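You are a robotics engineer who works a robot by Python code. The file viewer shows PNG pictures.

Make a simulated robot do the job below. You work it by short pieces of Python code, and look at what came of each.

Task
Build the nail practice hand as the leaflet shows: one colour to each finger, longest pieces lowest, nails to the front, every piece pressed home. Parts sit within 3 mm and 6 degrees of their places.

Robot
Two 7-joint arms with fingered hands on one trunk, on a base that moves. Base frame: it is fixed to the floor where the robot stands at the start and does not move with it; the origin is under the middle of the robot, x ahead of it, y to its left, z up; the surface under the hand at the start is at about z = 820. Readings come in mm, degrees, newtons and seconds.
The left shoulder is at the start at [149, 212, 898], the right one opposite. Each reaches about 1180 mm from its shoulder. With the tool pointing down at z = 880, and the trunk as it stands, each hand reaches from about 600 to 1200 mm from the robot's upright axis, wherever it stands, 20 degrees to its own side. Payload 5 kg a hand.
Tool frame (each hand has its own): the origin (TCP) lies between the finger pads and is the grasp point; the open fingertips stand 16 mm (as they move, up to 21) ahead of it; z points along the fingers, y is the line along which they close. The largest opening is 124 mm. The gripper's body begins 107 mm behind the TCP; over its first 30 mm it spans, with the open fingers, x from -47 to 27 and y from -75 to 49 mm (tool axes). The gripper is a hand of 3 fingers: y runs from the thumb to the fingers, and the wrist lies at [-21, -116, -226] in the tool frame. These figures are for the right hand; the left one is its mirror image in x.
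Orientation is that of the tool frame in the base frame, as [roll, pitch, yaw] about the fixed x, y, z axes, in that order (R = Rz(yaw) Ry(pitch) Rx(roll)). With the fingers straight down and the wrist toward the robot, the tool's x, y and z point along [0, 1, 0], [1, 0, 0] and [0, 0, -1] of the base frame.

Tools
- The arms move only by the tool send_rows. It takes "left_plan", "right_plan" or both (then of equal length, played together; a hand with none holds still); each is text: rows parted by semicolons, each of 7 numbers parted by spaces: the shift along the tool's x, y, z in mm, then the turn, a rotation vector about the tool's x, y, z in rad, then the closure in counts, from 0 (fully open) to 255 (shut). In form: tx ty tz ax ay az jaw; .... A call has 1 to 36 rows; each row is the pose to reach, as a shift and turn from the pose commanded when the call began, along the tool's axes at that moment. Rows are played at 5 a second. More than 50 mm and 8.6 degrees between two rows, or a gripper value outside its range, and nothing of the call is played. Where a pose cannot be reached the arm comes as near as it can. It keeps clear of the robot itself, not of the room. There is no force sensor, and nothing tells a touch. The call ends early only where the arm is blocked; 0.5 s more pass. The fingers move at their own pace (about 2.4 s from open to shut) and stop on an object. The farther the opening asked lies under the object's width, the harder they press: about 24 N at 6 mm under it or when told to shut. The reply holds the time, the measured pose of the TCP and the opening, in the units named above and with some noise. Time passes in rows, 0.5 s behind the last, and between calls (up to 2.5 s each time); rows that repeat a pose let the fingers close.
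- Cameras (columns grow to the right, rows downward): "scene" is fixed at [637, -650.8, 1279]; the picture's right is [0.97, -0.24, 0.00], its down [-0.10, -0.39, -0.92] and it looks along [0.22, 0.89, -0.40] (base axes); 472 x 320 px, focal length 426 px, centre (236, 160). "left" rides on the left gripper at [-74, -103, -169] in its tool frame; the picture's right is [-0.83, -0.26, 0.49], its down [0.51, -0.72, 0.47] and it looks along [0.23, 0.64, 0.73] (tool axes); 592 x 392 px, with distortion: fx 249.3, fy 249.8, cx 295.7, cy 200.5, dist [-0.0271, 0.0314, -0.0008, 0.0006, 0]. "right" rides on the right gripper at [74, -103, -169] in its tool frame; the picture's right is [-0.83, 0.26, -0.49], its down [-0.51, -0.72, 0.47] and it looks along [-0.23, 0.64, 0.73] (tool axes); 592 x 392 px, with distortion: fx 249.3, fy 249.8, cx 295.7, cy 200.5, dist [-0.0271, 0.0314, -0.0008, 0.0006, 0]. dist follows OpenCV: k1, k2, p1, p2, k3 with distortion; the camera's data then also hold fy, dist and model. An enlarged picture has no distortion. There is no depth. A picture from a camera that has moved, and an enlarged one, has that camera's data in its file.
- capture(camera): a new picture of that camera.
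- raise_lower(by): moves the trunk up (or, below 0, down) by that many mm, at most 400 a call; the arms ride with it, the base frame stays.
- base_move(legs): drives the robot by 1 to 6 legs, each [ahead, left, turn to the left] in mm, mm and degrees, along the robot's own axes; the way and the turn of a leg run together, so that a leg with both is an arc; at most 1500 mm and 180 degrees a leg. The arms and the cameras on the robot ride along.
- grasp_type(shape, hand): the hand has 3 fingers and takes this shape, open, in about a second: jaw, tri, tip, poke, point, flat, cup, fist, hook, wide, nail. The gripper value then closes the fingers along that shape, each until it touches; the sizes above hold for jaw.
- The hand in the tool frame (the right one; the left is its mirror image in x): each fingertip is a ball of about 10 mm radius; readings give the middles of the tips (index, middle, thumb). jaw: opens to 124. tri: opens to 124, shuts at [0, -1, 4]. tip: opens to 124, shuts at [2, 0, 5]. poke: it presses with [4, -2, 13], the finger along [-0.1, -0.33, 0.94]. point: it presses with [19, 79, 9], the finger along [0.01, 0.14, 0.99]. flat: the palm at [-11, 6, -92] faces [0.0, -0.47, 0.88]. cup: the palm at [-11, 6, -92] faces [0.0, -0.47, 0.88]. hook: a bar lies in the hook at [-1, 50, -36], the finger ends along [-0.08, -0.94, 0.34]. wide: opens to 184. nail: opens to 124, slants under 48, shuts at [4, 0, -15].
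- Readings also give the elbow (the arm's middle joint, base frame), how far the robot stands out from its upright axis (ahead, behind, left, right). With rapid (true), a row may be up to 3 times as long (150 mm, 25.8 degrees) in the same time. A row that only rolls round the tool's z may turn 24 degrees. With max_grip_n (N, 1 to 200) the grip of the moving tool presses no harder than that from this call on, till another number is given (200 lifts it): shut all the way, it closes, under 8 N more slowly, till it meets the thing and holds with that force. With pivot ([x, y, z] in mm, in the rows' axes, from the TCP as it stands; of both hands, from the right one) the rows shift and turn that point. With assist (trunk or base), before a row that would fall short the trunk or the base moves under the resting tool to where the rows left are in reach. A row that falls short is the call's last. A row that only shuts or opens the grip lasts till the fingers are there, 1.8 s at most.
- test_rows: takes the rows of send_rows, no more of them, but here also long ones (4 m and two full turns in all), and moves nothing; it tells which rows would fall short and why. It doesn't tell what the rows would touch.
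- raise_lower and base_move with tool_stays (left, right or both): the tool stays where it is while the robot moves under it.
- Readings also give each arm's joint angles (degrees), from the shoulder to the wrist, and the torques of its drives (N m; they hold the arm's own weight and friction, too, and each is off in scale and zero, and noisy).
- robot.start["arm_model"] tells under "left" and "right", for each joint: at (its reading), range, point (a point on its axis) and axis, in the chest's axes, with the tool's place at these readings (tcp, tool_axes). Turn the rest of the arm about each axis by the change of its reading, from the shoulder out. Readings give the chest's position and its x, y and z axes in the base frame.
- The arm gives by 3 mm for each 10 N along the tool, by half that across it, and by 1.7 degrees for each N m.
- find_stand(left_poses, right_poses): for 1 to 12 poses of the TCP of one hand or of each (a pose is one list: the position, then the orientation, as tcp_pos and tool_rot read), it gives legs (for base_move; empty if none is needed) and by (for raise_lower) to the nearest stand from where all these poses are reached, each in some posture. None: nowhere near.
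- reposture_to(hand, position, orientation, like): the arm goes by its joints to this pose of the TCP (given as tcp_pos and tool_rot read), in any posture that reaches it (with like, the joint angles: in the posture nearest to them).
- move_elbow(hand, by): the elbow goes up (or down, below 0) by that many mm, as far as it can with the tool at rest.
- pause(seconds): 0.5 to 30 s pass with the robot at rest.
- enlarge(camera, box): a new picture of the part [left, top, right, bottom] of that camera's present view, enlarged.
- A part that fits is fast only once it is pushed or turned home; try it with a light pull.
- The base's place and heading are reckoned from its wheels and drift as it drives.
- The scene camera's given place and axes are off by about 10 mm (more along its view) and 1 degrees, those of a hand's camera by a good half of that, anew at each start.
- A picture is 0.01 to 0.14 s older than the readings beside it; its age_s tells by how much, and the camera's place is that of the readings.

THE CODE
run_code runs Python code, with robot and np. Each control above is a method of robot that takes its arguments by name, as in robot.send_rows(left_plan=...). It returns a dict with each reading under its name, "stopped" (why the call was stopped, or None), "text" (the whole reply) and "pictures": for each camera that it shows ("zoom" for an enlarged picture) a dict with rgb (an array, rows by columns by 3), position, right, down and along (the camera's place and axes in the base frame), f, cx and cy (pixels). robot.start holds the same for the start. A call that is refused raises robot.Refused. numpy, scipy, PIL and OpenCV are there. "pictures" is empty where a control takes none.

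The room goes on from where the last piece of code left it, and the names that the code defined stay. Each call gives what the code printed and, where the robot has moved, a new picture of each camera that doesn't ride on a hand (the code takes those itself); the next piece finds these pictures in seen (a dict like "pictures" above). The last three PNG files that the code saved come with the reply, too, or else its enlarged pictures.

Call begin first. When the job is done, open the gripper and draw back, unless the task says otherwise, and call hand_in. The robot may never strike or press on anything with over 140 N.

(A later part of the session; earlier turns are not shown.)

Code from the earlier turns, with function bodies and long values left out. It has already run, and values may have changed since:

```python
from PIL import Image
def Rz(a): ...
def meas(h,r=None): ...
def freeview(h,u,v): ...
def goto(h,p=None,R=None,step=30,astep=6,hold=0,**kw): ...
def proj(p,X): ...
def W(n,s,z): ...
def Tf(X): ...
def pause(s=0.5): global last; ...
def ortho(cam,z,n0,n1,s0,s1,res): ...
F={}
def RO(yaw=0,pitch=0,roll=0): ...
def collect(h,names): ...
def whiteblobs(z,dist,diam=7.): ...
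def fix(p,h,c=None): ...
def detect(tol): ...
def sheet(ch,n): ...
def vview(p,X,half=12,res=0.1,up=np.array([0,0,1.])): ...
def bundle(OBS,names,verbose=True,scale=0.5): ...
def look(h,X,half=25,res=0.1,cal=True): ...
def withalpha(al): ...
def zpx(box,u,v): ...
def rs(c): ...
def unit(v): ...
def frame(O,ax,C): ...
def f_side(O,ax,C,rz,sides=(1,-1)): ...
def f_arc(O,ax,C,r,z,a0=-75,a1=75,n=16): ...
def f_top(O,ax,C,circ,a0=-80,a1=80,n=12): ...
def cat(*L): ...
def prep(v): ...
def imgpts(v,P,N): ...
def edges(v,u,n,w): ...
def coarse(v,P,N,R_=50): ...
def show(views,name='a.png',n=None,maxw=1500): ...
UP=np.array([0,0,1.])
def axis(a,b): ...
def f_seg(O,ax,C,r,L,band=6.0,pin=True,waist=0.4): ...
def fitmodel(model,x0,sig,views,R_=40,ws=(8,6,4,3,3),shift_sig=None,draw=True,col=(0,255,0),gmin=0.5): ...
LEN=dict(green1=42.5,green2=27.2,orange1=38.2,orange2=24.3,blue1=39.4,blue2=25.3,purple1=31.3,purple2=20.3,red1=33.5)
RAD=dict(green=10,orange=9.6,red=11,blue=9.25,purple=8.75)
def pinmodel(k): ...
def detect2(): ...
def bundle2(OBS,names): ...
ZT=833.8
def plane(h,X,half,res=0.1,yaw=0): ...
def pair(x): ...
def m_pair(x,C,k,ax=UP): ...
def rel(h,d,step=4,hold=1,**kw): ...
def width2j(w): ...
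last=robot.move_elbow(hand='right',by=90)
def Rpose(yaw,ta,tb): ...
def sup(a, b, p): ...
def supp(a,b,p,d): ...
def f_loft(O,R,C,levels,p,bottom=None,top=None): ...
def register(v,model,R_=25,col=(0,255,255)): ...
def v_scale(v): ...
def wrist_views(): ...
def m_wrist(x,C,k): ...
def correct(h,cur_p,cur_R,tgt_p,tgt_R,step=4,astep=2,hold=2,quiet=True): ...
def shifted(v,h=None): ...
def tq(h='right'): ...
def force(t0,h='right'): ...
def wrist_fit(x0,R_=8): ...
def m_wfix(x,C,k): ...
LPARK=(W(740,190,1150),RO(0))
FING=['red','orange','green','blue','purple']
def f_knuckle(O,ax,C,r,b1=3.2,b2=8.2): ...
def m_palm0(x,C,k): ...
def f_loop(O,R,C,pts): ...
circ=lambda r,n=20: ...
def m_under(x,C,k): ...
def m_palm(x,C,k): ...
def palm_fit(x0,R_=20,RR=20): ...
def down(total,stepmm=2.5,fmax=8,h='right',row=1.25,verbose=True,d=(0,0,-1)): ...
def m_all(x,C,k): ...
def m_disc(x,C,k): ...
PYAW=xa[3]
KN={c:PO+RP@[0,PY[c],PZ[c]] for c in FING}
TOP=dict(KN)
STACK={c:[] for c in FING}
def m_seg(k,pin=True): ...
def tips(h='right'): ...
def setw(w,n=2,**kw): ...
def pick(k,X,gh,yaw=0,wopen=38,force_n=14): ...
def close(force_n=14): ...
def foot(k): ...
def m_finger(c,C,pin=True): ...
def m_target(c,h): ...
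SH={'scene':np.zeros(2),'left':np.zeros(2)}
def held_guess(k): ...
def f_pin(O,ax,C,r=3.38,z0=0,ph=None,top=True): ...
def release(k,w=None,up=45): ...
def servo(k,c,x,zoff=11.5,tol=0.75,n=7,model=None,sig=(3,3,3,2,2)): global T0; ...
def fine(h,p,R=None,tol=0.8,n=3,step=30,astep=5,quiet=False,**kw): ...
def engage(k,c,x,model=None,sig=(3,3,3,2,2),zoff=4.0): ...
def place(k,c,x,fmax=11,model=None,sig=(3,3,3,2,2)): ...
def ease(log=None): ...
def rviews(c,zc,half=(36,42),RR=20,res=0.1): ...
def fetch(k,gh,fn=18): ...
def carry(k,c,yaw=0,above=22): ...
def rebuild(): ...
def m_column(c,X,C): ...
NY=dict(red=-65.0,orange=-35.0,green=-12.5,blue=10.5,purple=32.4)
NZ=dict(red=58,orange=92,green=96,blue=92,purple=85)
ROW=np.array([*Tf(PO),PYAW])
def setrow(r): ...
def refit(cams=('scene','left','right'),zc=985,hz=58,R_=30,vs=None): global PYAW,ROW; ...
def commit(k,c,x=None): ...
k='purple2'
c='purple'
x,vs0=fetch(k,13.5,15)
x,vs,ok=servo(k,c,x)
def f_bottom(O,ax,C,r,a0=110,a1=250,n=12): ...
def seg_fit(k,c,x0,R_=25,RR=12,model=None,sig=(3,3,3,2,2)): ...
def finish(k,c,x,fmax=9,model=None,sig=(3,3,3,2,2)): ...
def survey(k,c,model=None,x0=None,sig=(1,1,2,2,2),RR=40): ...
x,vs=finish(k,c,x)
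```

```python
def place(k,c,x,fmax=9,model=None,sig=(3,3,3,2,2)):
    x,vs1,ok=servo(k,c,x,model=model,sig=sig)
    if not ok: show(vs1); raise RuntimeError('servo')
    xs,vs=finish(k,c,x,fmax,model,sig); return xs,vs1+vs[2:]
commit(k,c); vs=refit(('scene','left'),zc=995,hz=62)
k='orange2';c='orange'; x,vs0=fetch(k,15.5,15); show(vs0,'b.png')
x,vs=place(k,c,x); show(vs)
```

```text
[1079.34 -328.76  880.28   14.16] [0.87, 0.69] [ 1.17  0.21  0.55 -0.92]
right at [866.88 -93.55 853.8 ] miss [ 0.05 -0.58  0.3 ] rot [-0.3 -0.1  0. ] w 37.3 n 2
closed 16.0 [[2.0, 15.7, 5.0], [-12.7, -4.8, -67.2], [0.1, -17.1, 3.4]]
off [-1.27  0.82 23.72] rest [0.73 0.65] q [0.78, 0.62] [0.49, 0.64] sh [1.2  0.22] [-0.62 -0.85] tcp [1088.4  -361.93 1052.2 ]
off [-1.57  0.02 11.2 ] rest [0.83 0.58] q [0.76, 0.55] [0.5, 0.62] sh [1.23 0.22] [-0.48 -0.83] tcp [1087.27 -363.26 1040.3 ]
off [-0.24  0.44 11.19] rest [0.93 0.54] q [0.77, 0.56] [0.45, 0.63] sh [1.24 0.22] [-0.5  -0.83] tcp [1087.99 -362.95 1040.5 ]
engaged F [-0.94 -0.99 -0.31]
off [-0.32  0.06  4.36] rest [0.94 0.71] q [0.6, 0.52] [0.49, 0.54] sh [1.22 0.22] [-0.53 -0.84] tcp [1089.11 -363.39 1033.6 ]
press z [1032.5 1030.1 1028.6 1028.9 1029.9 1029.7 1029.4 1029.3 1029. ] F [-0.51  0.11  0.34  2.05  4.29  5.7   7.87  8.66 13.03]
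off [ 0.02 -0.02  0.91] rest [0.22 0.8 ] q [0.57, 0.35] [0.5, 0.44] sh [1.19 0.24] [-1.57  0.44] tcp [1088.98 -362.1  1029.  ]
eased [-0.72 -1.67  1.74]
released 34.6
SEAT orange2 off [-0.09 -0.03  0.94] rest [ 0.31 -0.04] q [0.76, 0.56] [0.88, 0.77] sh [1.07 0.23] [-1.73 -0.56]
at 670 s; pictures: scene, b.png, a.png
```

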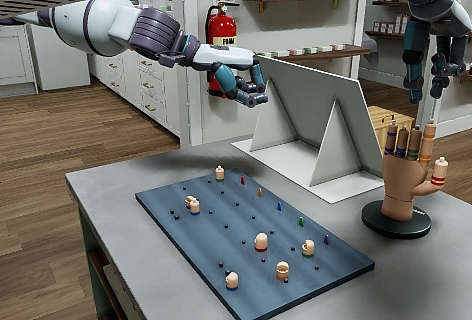

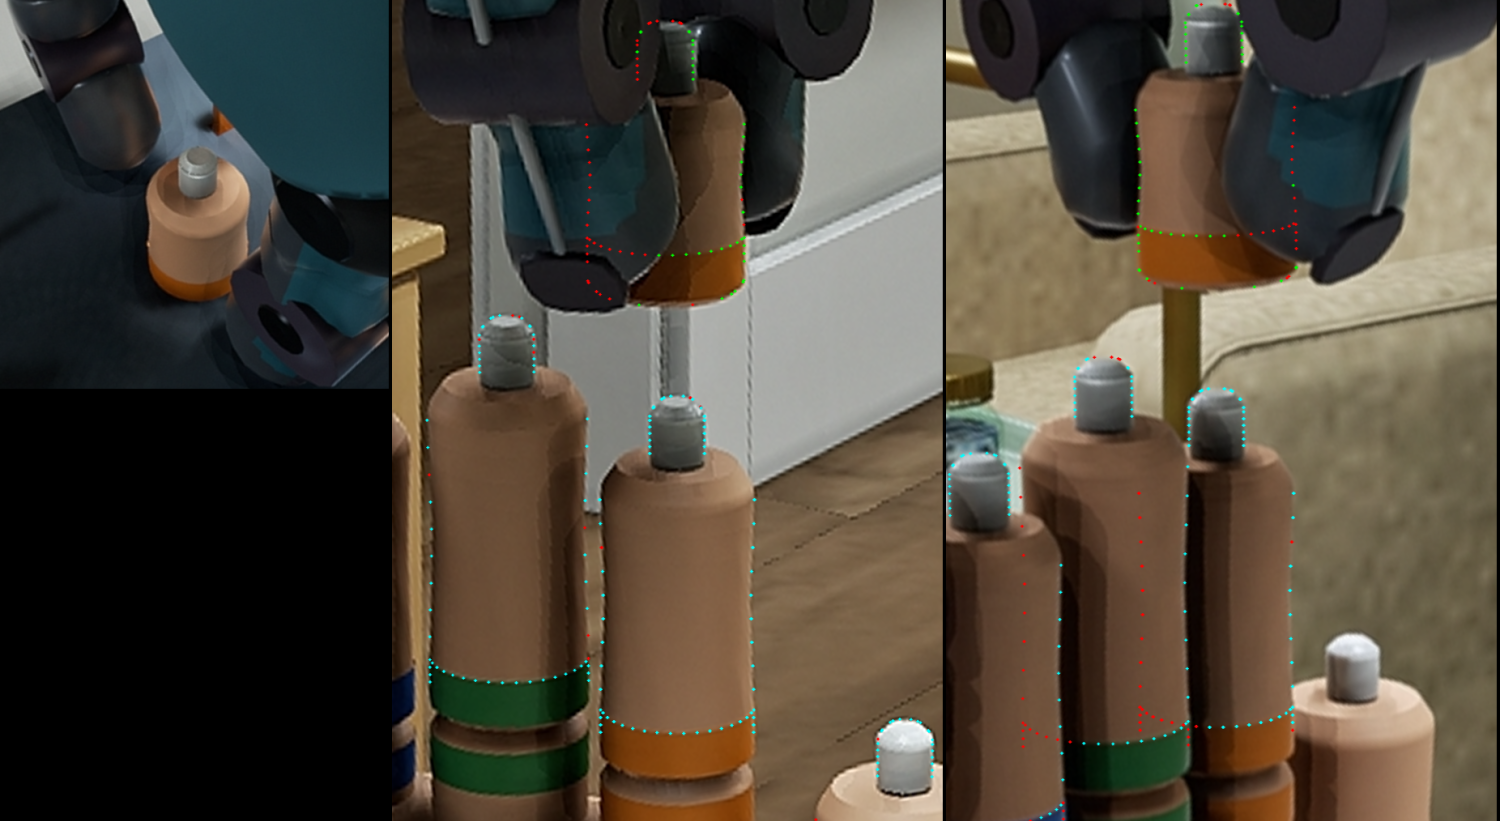

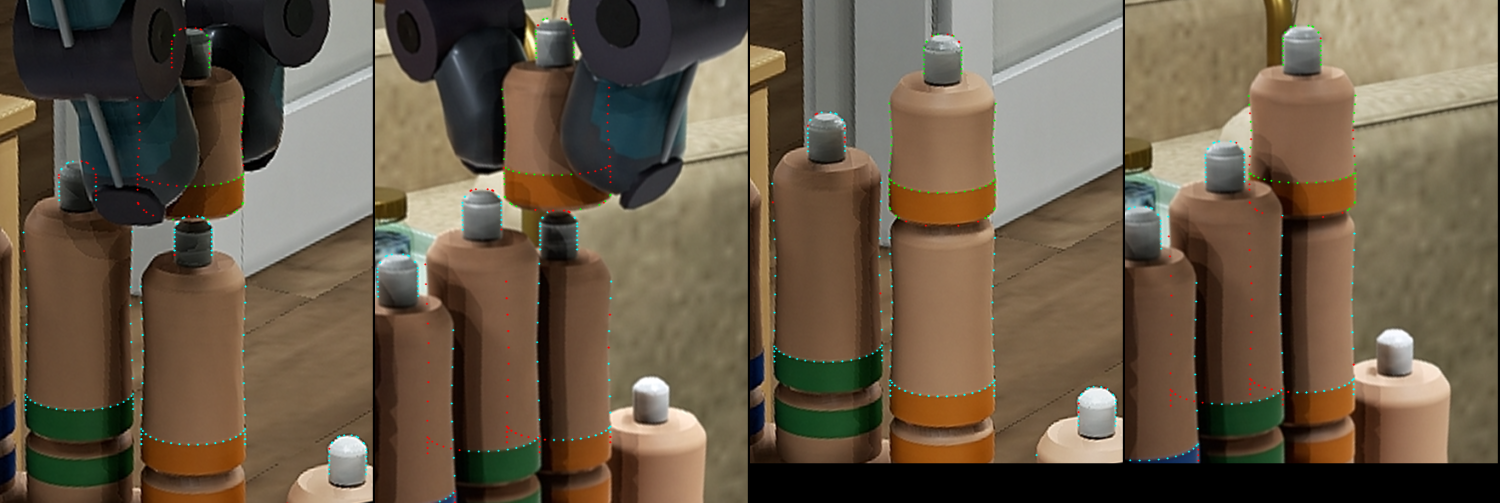

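```python
def refit(cams=('scene','left'),zc=1000,hz=66,R_=30,vs=None,ss=0.25):
    global ROW,PYAW
    vs=vs or [look(h,W(1085,-344,zc),(62,hz),0.1) for h in cams]
    for v in vs: v.pop('ov',None)
    def m(x,C,j): return cat(*[m_column(c,W(*(x[:3]+Rz(x[3])@[0,NY[c],NZ[c]])),C) for c in FING])
    x,q,sh=fitmodel(m,ROW,[1,1,.5,2],vs,R_=R_,shift_sig=ss,ws=(12,10,8,6,4,3,3)); print('ROW',x,q,sh.ravel())
    ROW=x; PYAW=x[3]; setrow(x); rebuild(); SH['scene']=sh[0]; return vs
commit(k,c); vs=refit()
k='blue2';c='blue'; x,vs0=fetch(k,16,15); show(vs0,'b.png')
x,vs=place(k,c,x); show(vs)
```

```text
ROW [1080.98 -328.38  880.19   14.09] [0.83, 0.66] [ 0.34  0.65 -0.44 -0.37]
right at [ 743.6 -145.   854.1] miss [0.52 0.16 0.1 ] rot [-0.2 -0.2 -0.1] w 36.7 n 1
closed 0.0 [[5.1, 5.1, 5.3], [-12.4, -4.7, -61.4], [0.1, -8.9, 2.9]]
Traceback (most recent call last):
  File "code82", line 10, in <module>
    k='blue2';c='blue'; x,vs0=fetch(k,16,15); show(vs0,'b.png')
                              ~~~~~^^^^^^^^^
  File "code75", line 12, in fetch
    close(fn); assert 2*RAD[c]-9<last['right_grip_width']<2*RAD[c]+1
                      ^^^^^^^^^^^^^^^^^^^^^^^^^^^^^^^^^^^^^^^^^^^^^^
AssertionError
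at 687 s; pictures: scene, 1593_zoom.png, 1595_zoom.png, 1609_zoom.png
```

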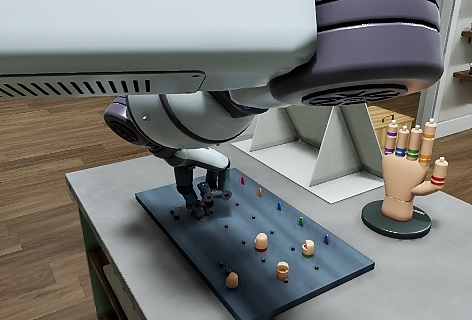

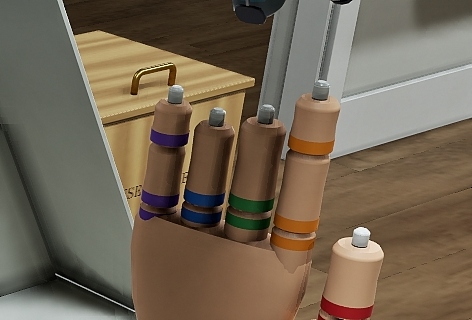

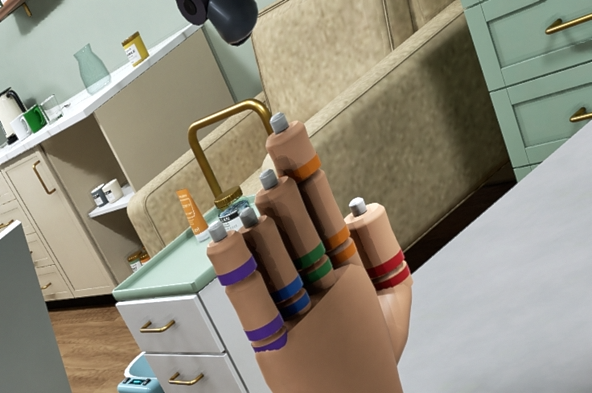

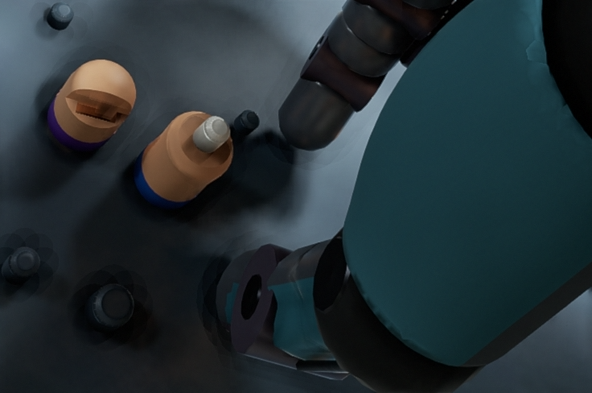

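```python
va=look('right',W(745,-125,845),(45,40),0.15)
rel('right',(0,0,60),step=8,quiet=True); goto('right',W(760,-230,990),RO(0),step=20,hold=2); pause(.5)
show([va,look('right',W(745,-115,845),(45,40),0.15),look('scene',W(745,-115,845),(45,40),0.15)],'a.png')
Image.fromarray(ortho('right',833,660,960,-460,60,0.4)).save('b.png')
```

```text
right t 691.3 T [ 759.41 -229.4   991.7 ] rpyT [-0.1 -0.2  0. ] err [-0.59  0.6   1.7 ] [-0.1 -0.2  0. ] w 0.0 q [129.9, 39.0, -110.3, 128.7, -127.0, 76.8, -81.8]
at 692 s; pictures: scene, a.png, b.png
```

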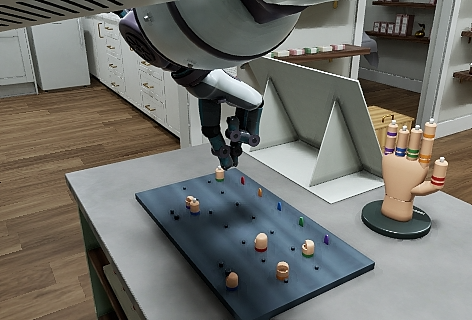

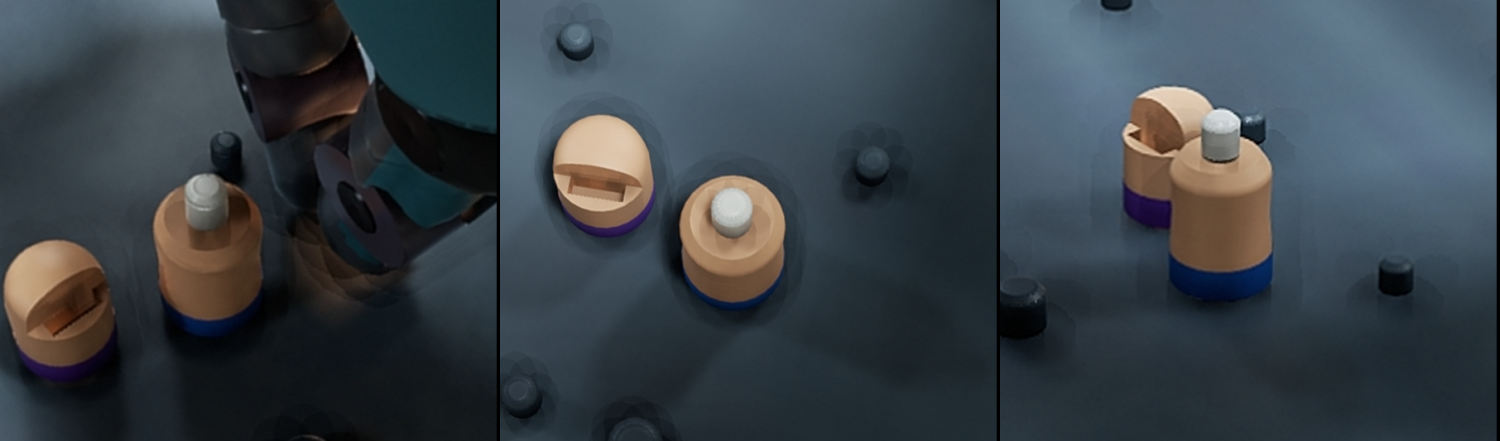

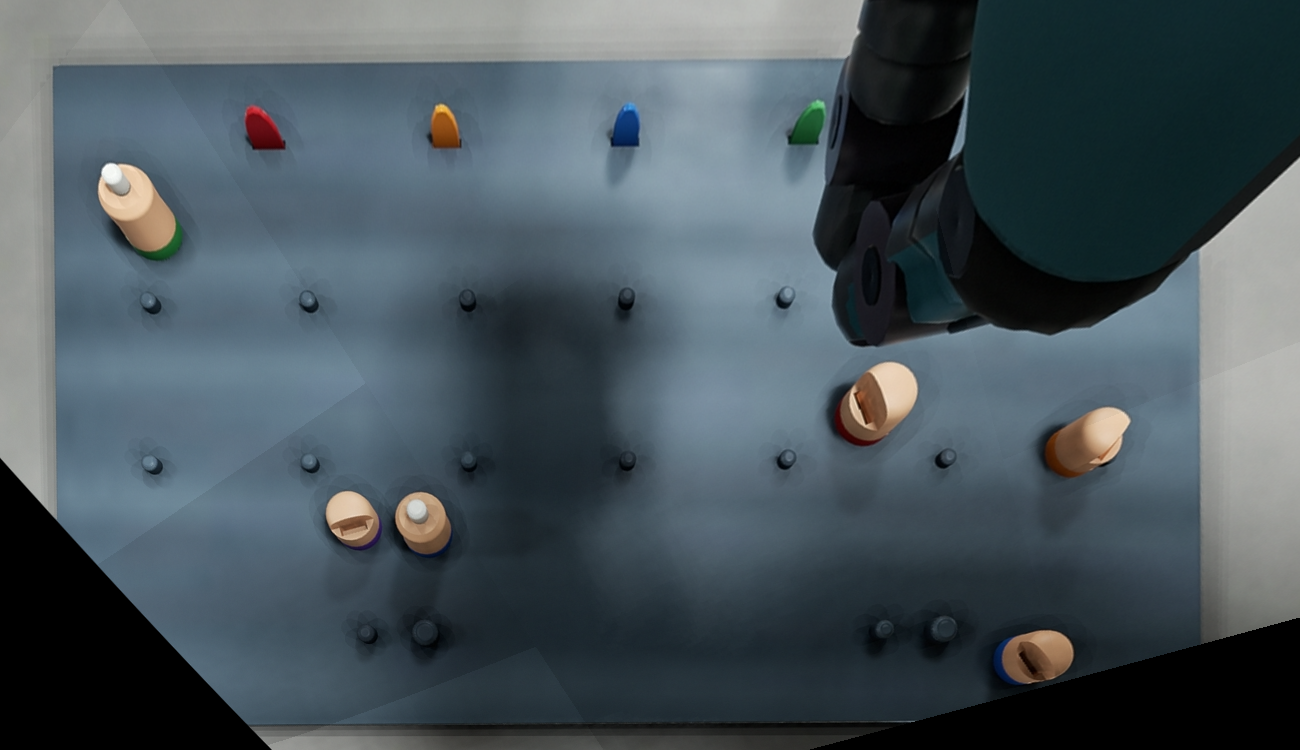

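```python
def locate(k,guess=None,cams=('right','scene'),R_=50):
    g=Tf(foot(k)) if guess is None else np.array([*guess,ZT]); mm=m_seg(k)
    vs=[look(h,W(*g)+[0,0,LEN[k]/2],(28,32),0.1) for h in cams]
    x,q,sh=fitmodel(lambda x,C,j:mm([x[0],x[1],ZT,0,0],C,j),g[:2],[5,5],vs,R_=R_,shift_sig=0.8); print('locate',k,x,q,sh.ravel())
    if min(q)>0.5: F[k]=W(x[0],x[1],F[k][2])
    return x,q,vs
def fetch(k,gh,fn=15):
    c=k[:-1]; pick(k,foot(k),gh,wopen=2*RAD[c]+17)
    mm=m_seg(k); v0=look('right',foot(k)+[0,0,22],(36,36),0.1); g=Tf(foot(k))
    x,q,sh=fitmodel(lambda x,C,j:mm([x[0],x[1],ZT,0,0],C,j),g[:2],[5,5],[v0],R_=35); print('in jaws',x-g[:2],q)
    if q[0]<0.45 or np.linalg.norm(x-g[:2])>2.5: show([v0]); raise RuntimeError('part not where expected')
    close(fn); assert 2*RAD[c]-9<last['right_grip_width']<2*RAD[c]+1
    rel('right',(0,0,15),step=4,quiet=True); rel('right',(0,0,100),step=20,quiet=True)
    assert 2*RAD[c]-9<last['right_grip_width']<2*RAD[c]+1
    carry(k,c); x,vs,q,qs=seg_fit(k,c,[*held_guess(k),0,0],R_=40,RR=20,sig=(3,3,3,4,4)); return x,[v0]+vs
x,q,vs=locate('blue2',(747,-112)); x,q,vs2=locate('green2'); show(vs+vs2,'c.png'); assert min(q)>0.5
x,vs0=fetch(k,16,15); show(vs0,'b.png')
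x,vs=place(k,c,x); show(vs)
```

```text
locate blue2 [ 740.52 -113.8 ] [0.47, 0.87] [ 0.22 -0.4  -0.42 -0.17]
locate green2 [855.98  -6.7 ] [0.87, 0.91] [-0.    0.04  0.05 -0.4 ]
right at [ 743.11 -144.54  854.1 ] miss [0.04 0.62 0.1 ] rot [-0.2 -0.2  0. ] w 34.4 n 0
in jaws [-3.87  4.83] [0.1]
Traceback (most recent call last):
  File "code84", line 18, in <module>
    x,vs0=fetch(k,16,15); show(vs0,'b.png')
          ~~~~~^^^^^^^^^
  File "code84", line 12, in fetch
    if q[0]<0.45 or np.linalg.norm(x-g[:2])>2.5: show([v0]); raise RuntimeError('part not where expected')
                                                             ^^^^^^^^^^^^^^^^^^^^^^^^^^^^^^^^^^^^^^^^^^^^^
RuntimeError: part not where expected
at 700 s; pictures: scene, c.png, a.png
```

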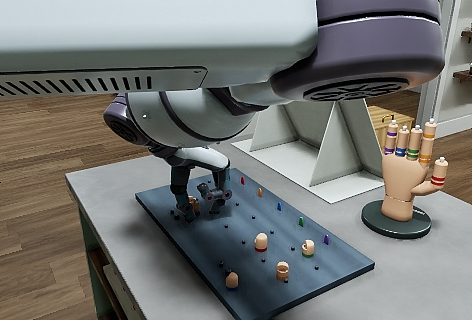

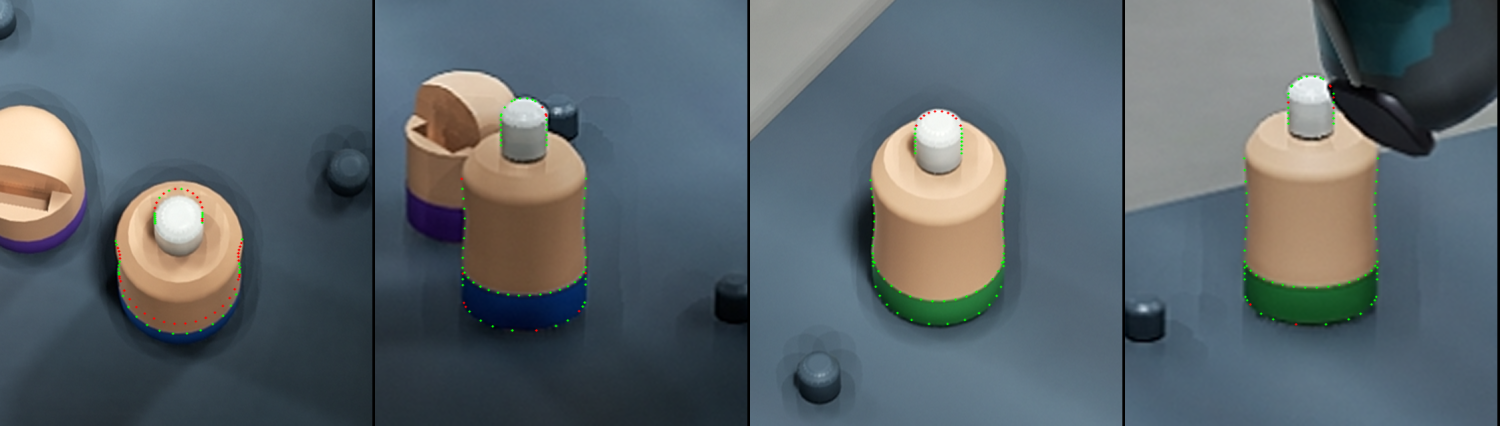

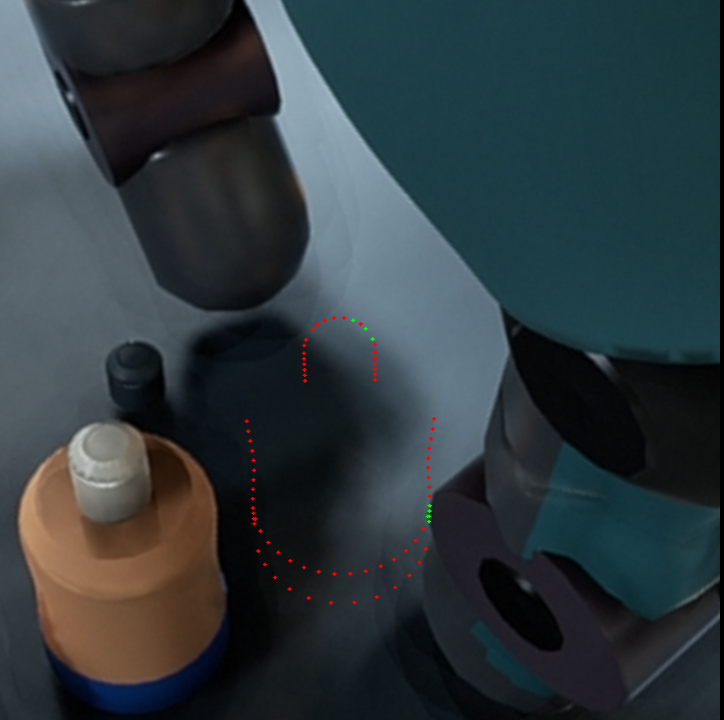

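```python
x,q,vs=locate('blue2',(740,-114),cams=('right',),R_=30); show(vs,'c.png'); assert min(q)>0.5
rel('right',(0,0,50),step=8,quiet=True)
x,vs0=fetch(k,16,15); show(vs0,'b.png')
x,vs=place(k,c,x); show(vs)
```

```text
locate blue2 [ 739.36 -114.48] [0.85] [ 0.11 -0.38]
right at [ 739.27 -115.93  853.3 ] miss [-0.39 -0.34 -0.7 ] rot [-0.2 -0.1  0. ] w 34.4 n 3
in jaws [ 1.84 -0.43] [0.64]
closed 13.6 [[3.1, 14.1, 5.1], [-11.4, -4.9, -67.1], [0.4, -17.0, 2.8]]
off [ 0.57  1.03 23.52] rest [0.6  0.19] q [0.91, 0.69] [0.44, 0.54] sh [0.39 0.72] [ 1.26 -0.35] tcp [1077.33 -318.1  1053.9 ]
off [ 0.69 -0.64 12.44] rest [0.56 0.16] q [0.9, 0.73] [0.5, 0.45] sh [0.44 0.74] [ 1.2  -0.33] tcp [1078.35 -320.6  1042.6 ]
off [ 0.65 -0.65 11.46] rest [0.8  0.36] q [0.91, 0.7] [0.44, 0.49] sh [0.43 0.73] [ 1.18 -0.25] tcp [1077.5  -320.66 1042.  ]
off [-0.24 -0.14 11.44] rest [0.94 0.29] q [0.87, 0.67] [0.46, 0.49] sh [0.44 0.73] [ 1.22 -0.32] tcp [1077.21 -319.21 1041.8 ]
engaged F [ 2.27  0.5  -1.34]
off [-0.04  0.4   3.98] rest [1.48 0.53] q [0.7, 0.46] [0.44, 0.49] sh [-0.13  0.67] [ 1.1  -0.28] tcp [1077.44 -318.44 1034.5 ]
press z [1033.2 1032.5 1032.3 1032.2 1032.  1031.6 1031.4] F [ 0.42 -0.37 -0.36  4.16  5.67  6.73  9.99]
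off [0.14 0.   1.  ] rest [0.02 0.1 ] q [0.7, 0.49] [0.47, 0.44] sh [-0.1   0.88] [-0.02  0.09] tcp [1076.37 -318.86 1031.4 ]
eased [-0.58  0.62  1.49]
released 34.0
SEAT blue2 off [0.07 0.07 1.  ] rest [ 0.41 -0.15] q [0.88, 0.67] [0.85, 0.71] sh [0.27 0.82] [ 1.74 -0.02]
at 747 s; pictures: scene, c.png, b.png, a.png
```

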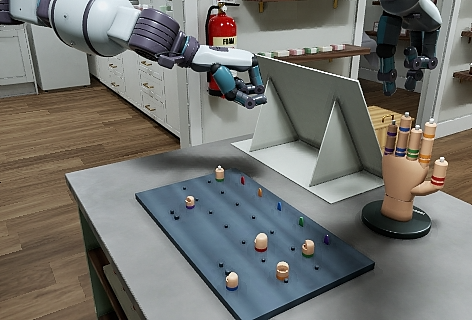

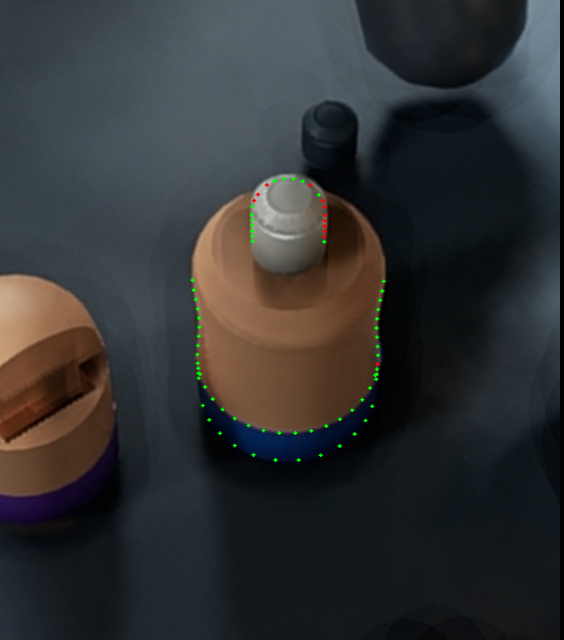

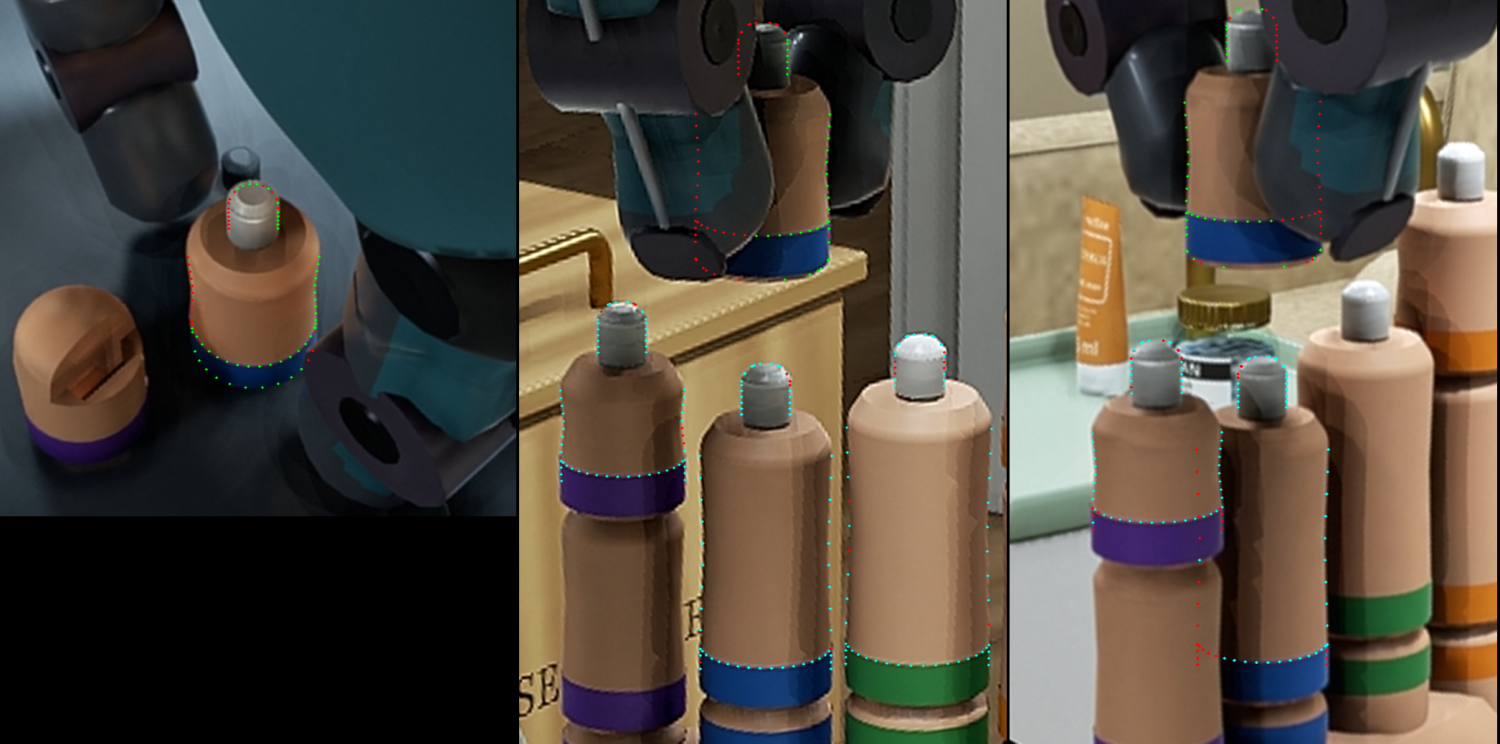

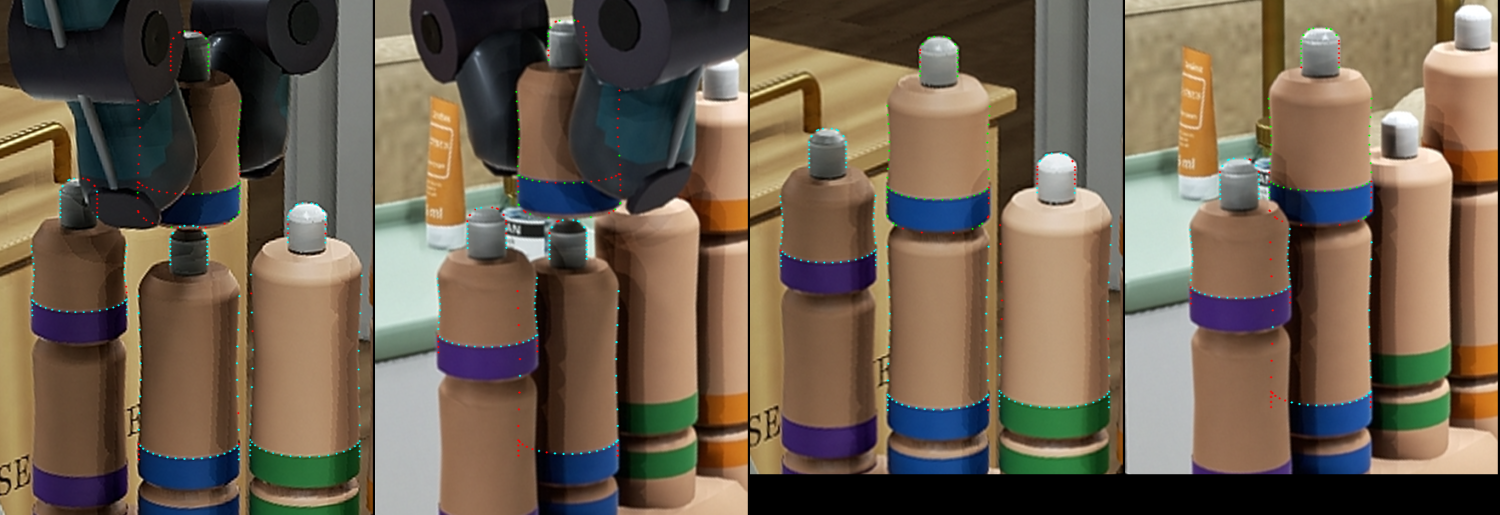

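```python
commit(k,c); vs=refit()
k='green2';c='green'; x,vs0=fetch(k,18,15); show(vs0,'b.png')
x,vs=place(k,c,x); show(vs)
```

```text
ROW [1079.8  -329.31  880.17   14.19] [0.85, 0.67] [ 0.18  0.1   0.3  -0.28]
right at [855.43  -8.16 856.1 ] miss [-0.85 -0.36  0.1 ] rot [-0.2 -0.3  0. ] w 36.5 n 3
in jaws [ 0.74 -0.03] [0.71]
closed 11.1 [[4.2, 8.8, 5.4], [-11.9, -4.2, -67.7], [-1.0, -25.0, 2.9]]
off [-1.35 -0.53 25.64] rest [ 0.81 -0.21] q [0.87, 0.61] [0.6, 0.46] sh [0.24 0.15] [-1.26 -0.31] tcp [1087.34 -341.46 1064.1 ]
off [ 0.99 -0.22 11.7 ] rest [ 0.95 -0.07] q [0.83, 0.61] [0.58, 0.42] sh [0.26 0.16] [-1.27 -0.38] tcp [1090.41 -341.65 1051.  ]
off [-0.42 -0.72 11.74] rest [ 0.93 -0.07] q [0.85, 0.62] [0.56, 0.45] sh [0.26 0.16] [-1.32 -0.35] tcp [1089.16 -342.01 1051.2 ]
off [ 0.13 -0.13 11.71] rest [1.07 0.16] q [0.83, 0.64] [0.54, 0.44] sh [0.27 0.16] [-1.31 -0.34] tcp [1089.72 -340.82 1051.  ]
engaged F [-3.41 -1.18  1.55]
off [-0.57 -0.21  4.56] rest [ 1.   -0.17] q [0.71, 0.55] [0.51, 0.41] sh [0.2  0.23] [-1.01 -0.36] tcp [1089.33 -342.48 1043.2 ]
press z [1043.2 1041.8 1040.2 1039.4 1039.3 1039.1 1038.9] F [ 0.39  0.38  0.91  3.07  5.25  6.97 10.53]
off [-0.15 -0.21  0.81] rest [-0.01  0.91] q [0.63, 0.53] [0.53, 0.36] sh [0.24 0.2 ] [-1.69  1.12] tcp [1089.11 -341.47 1038.9 ]
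eased [-0.15 -0.46  0.79]
released 35.7
SEAT green2 off [-0.29 -0.07  0.95] rest [ 0.57 -0.24] q [0.92, 0.55] [0.82, 0.6] sh [0.25 0.19] [-1.11 -0.39]
at 801 s; pictures: scene, b.png, a.png
```

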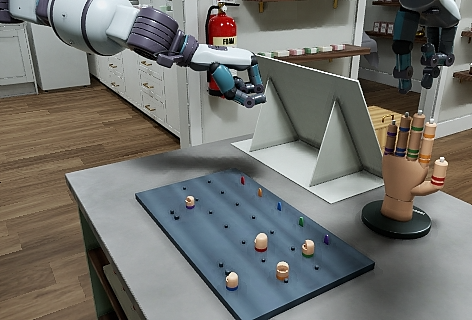

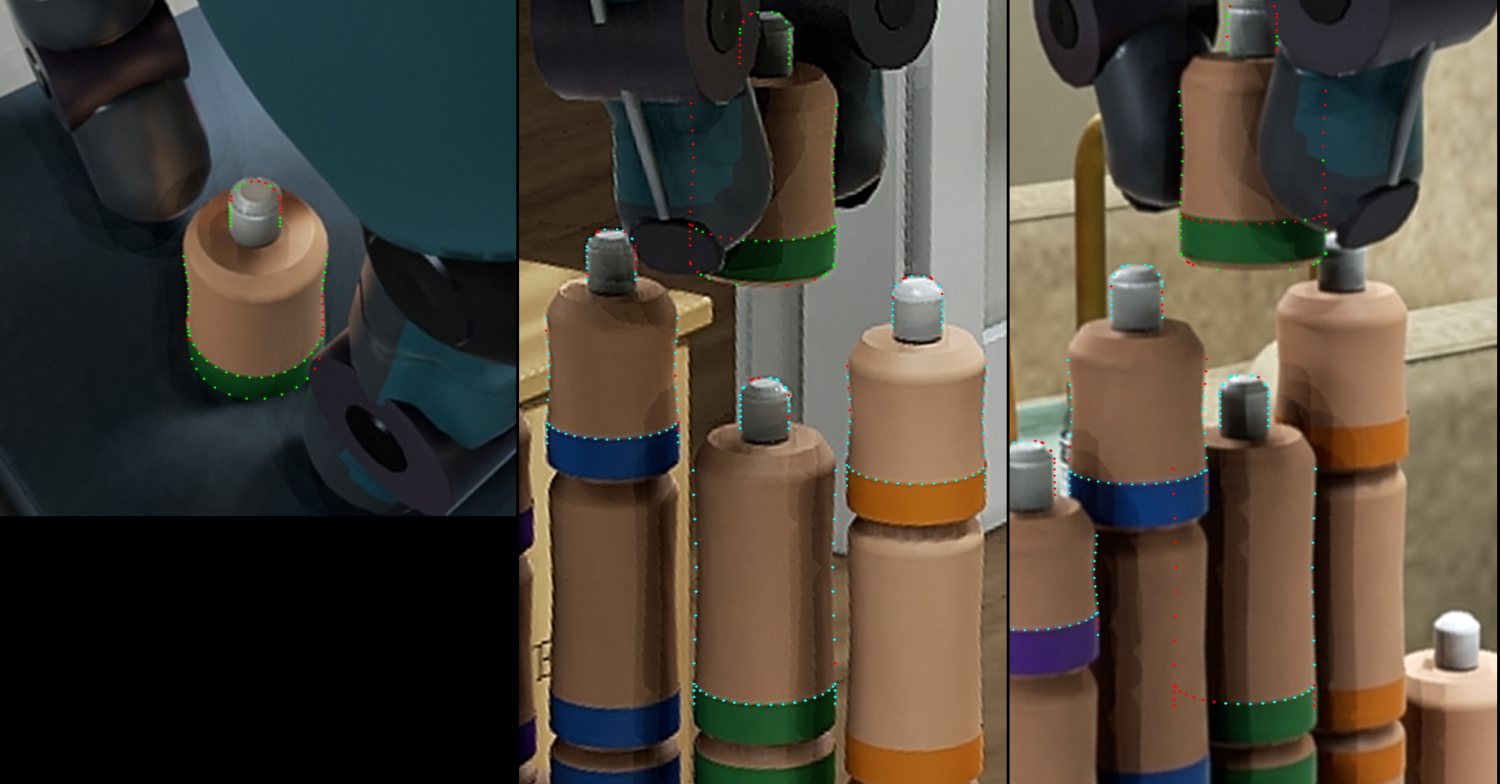

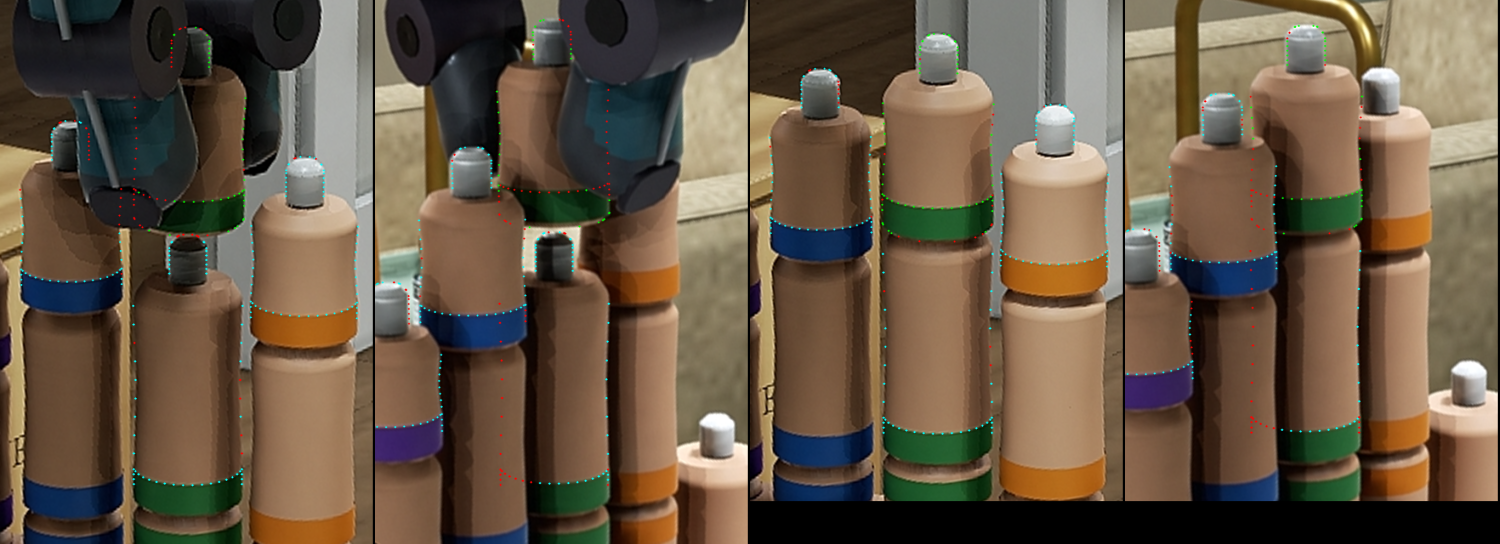

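```python
commit(k,c); vs=refit()
TIP=dict(red=[787,-283,120],green=[848,-339,150],orange=[775,-364,-130],blue=[694,-346,115],purple=[742,-86,190])
goto('right',W(900,-400,1100),RO(0),step=25,quiet=True); goto('right',W(760,-420,960),RO(0),step=25,hold=2); pause(.5)
ims=[]
for c in('red','green','orange','blue'): ims.append(look('right',W(*TIP[c][:2],846),(18,20),0.08))
for c in('red','green','orange','blue'): ims.append(look('left',W(*TIP[c][:2],846),(18,20),0.08))
show(ims,'a.png',4)
```

```text
ROW [1080.24 -328.49  880.29   14.1 ] [0.82, 0.57] [ 0.59  0.52 -0.22 -0.37]
right t 804.7 T [ 759.34 -421.38  960.2 ] rpyT [-0.2 -0.2 -0.1] err [-0.66 -1.38  0.2 ] [-0.2 -0.2 -0.1] w 34.9 q [124.6, 65.5, -110.4, 131.4, -132.8, 66.8, -101.8]
at 805 s; pictures: scene, a.png
```

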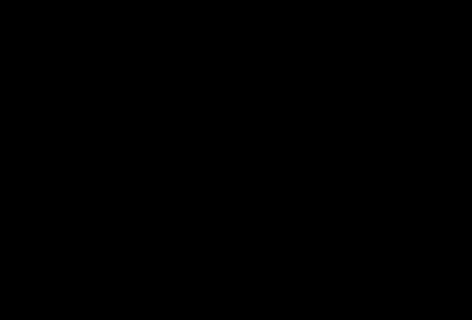

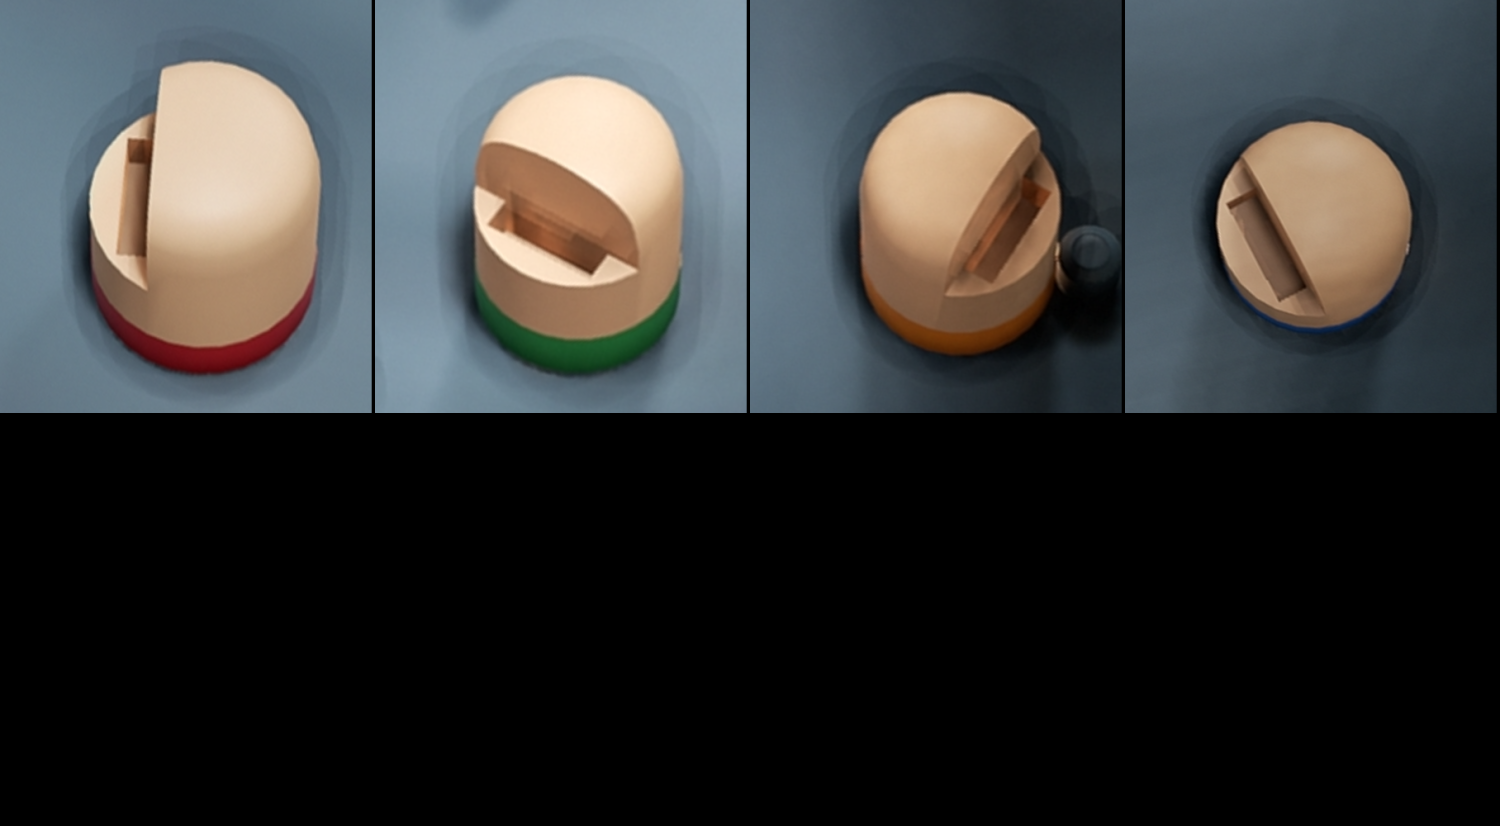

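```python
NAIL=dict(red=[891,-51],orange=[892,-121],blue=[893,-191],green=[894,-261],purple=[895,-331])
TV={c:[] for c in FING};NV={c:[] for c in FING}
def grab(cams):
    for h in cams:
        b=fix(robot.capture(camera=h)['pictures'][h],h)
        for D,V,z in((TIP,TV,846),(NAIL,NV,841)):
            for c in FING:
                X=W(*D[c][:2],z); u=proj(b,X)
                if h=='scene' or (freeview(h,*u)>10 and np.linalg.norm(X-b['position'])<450): V[c].append(look(h,X,(18,20),0.08))
grab(['right'])
for p,o in(((830,-330,930),(-30,0,0)),((790,-190,940),(0,0,0))):
    goto('left',*LPARK,step=35,quiet=True)
    goto('right',W(*p),RO(*o),step=25,hold=2,quiet=True); pause(.5); grab(['right'])
goto('right',W(860,-150,1060),RO(0),step=25,hold=2,quiet=True); pause(.5); grab(['scene'])
print({c:len(TV[c]) for c in FING},{c:len(NV[c]) for c in FING})
show(sum([TV[c] for c in FING],[]),'a.png',5); show(sum([NV[c] for c in FING],[]),'b.png',5)
```

```text
{'red': 3, 'orange': 2, 'green': 3, 'blue': 2, 'purple': 2} {'red': 2, 'orange': 3, 'green': 3, 'blue': 3, 'purple': 3}
at 815 s; pictures: scene, a.png, b.png
```

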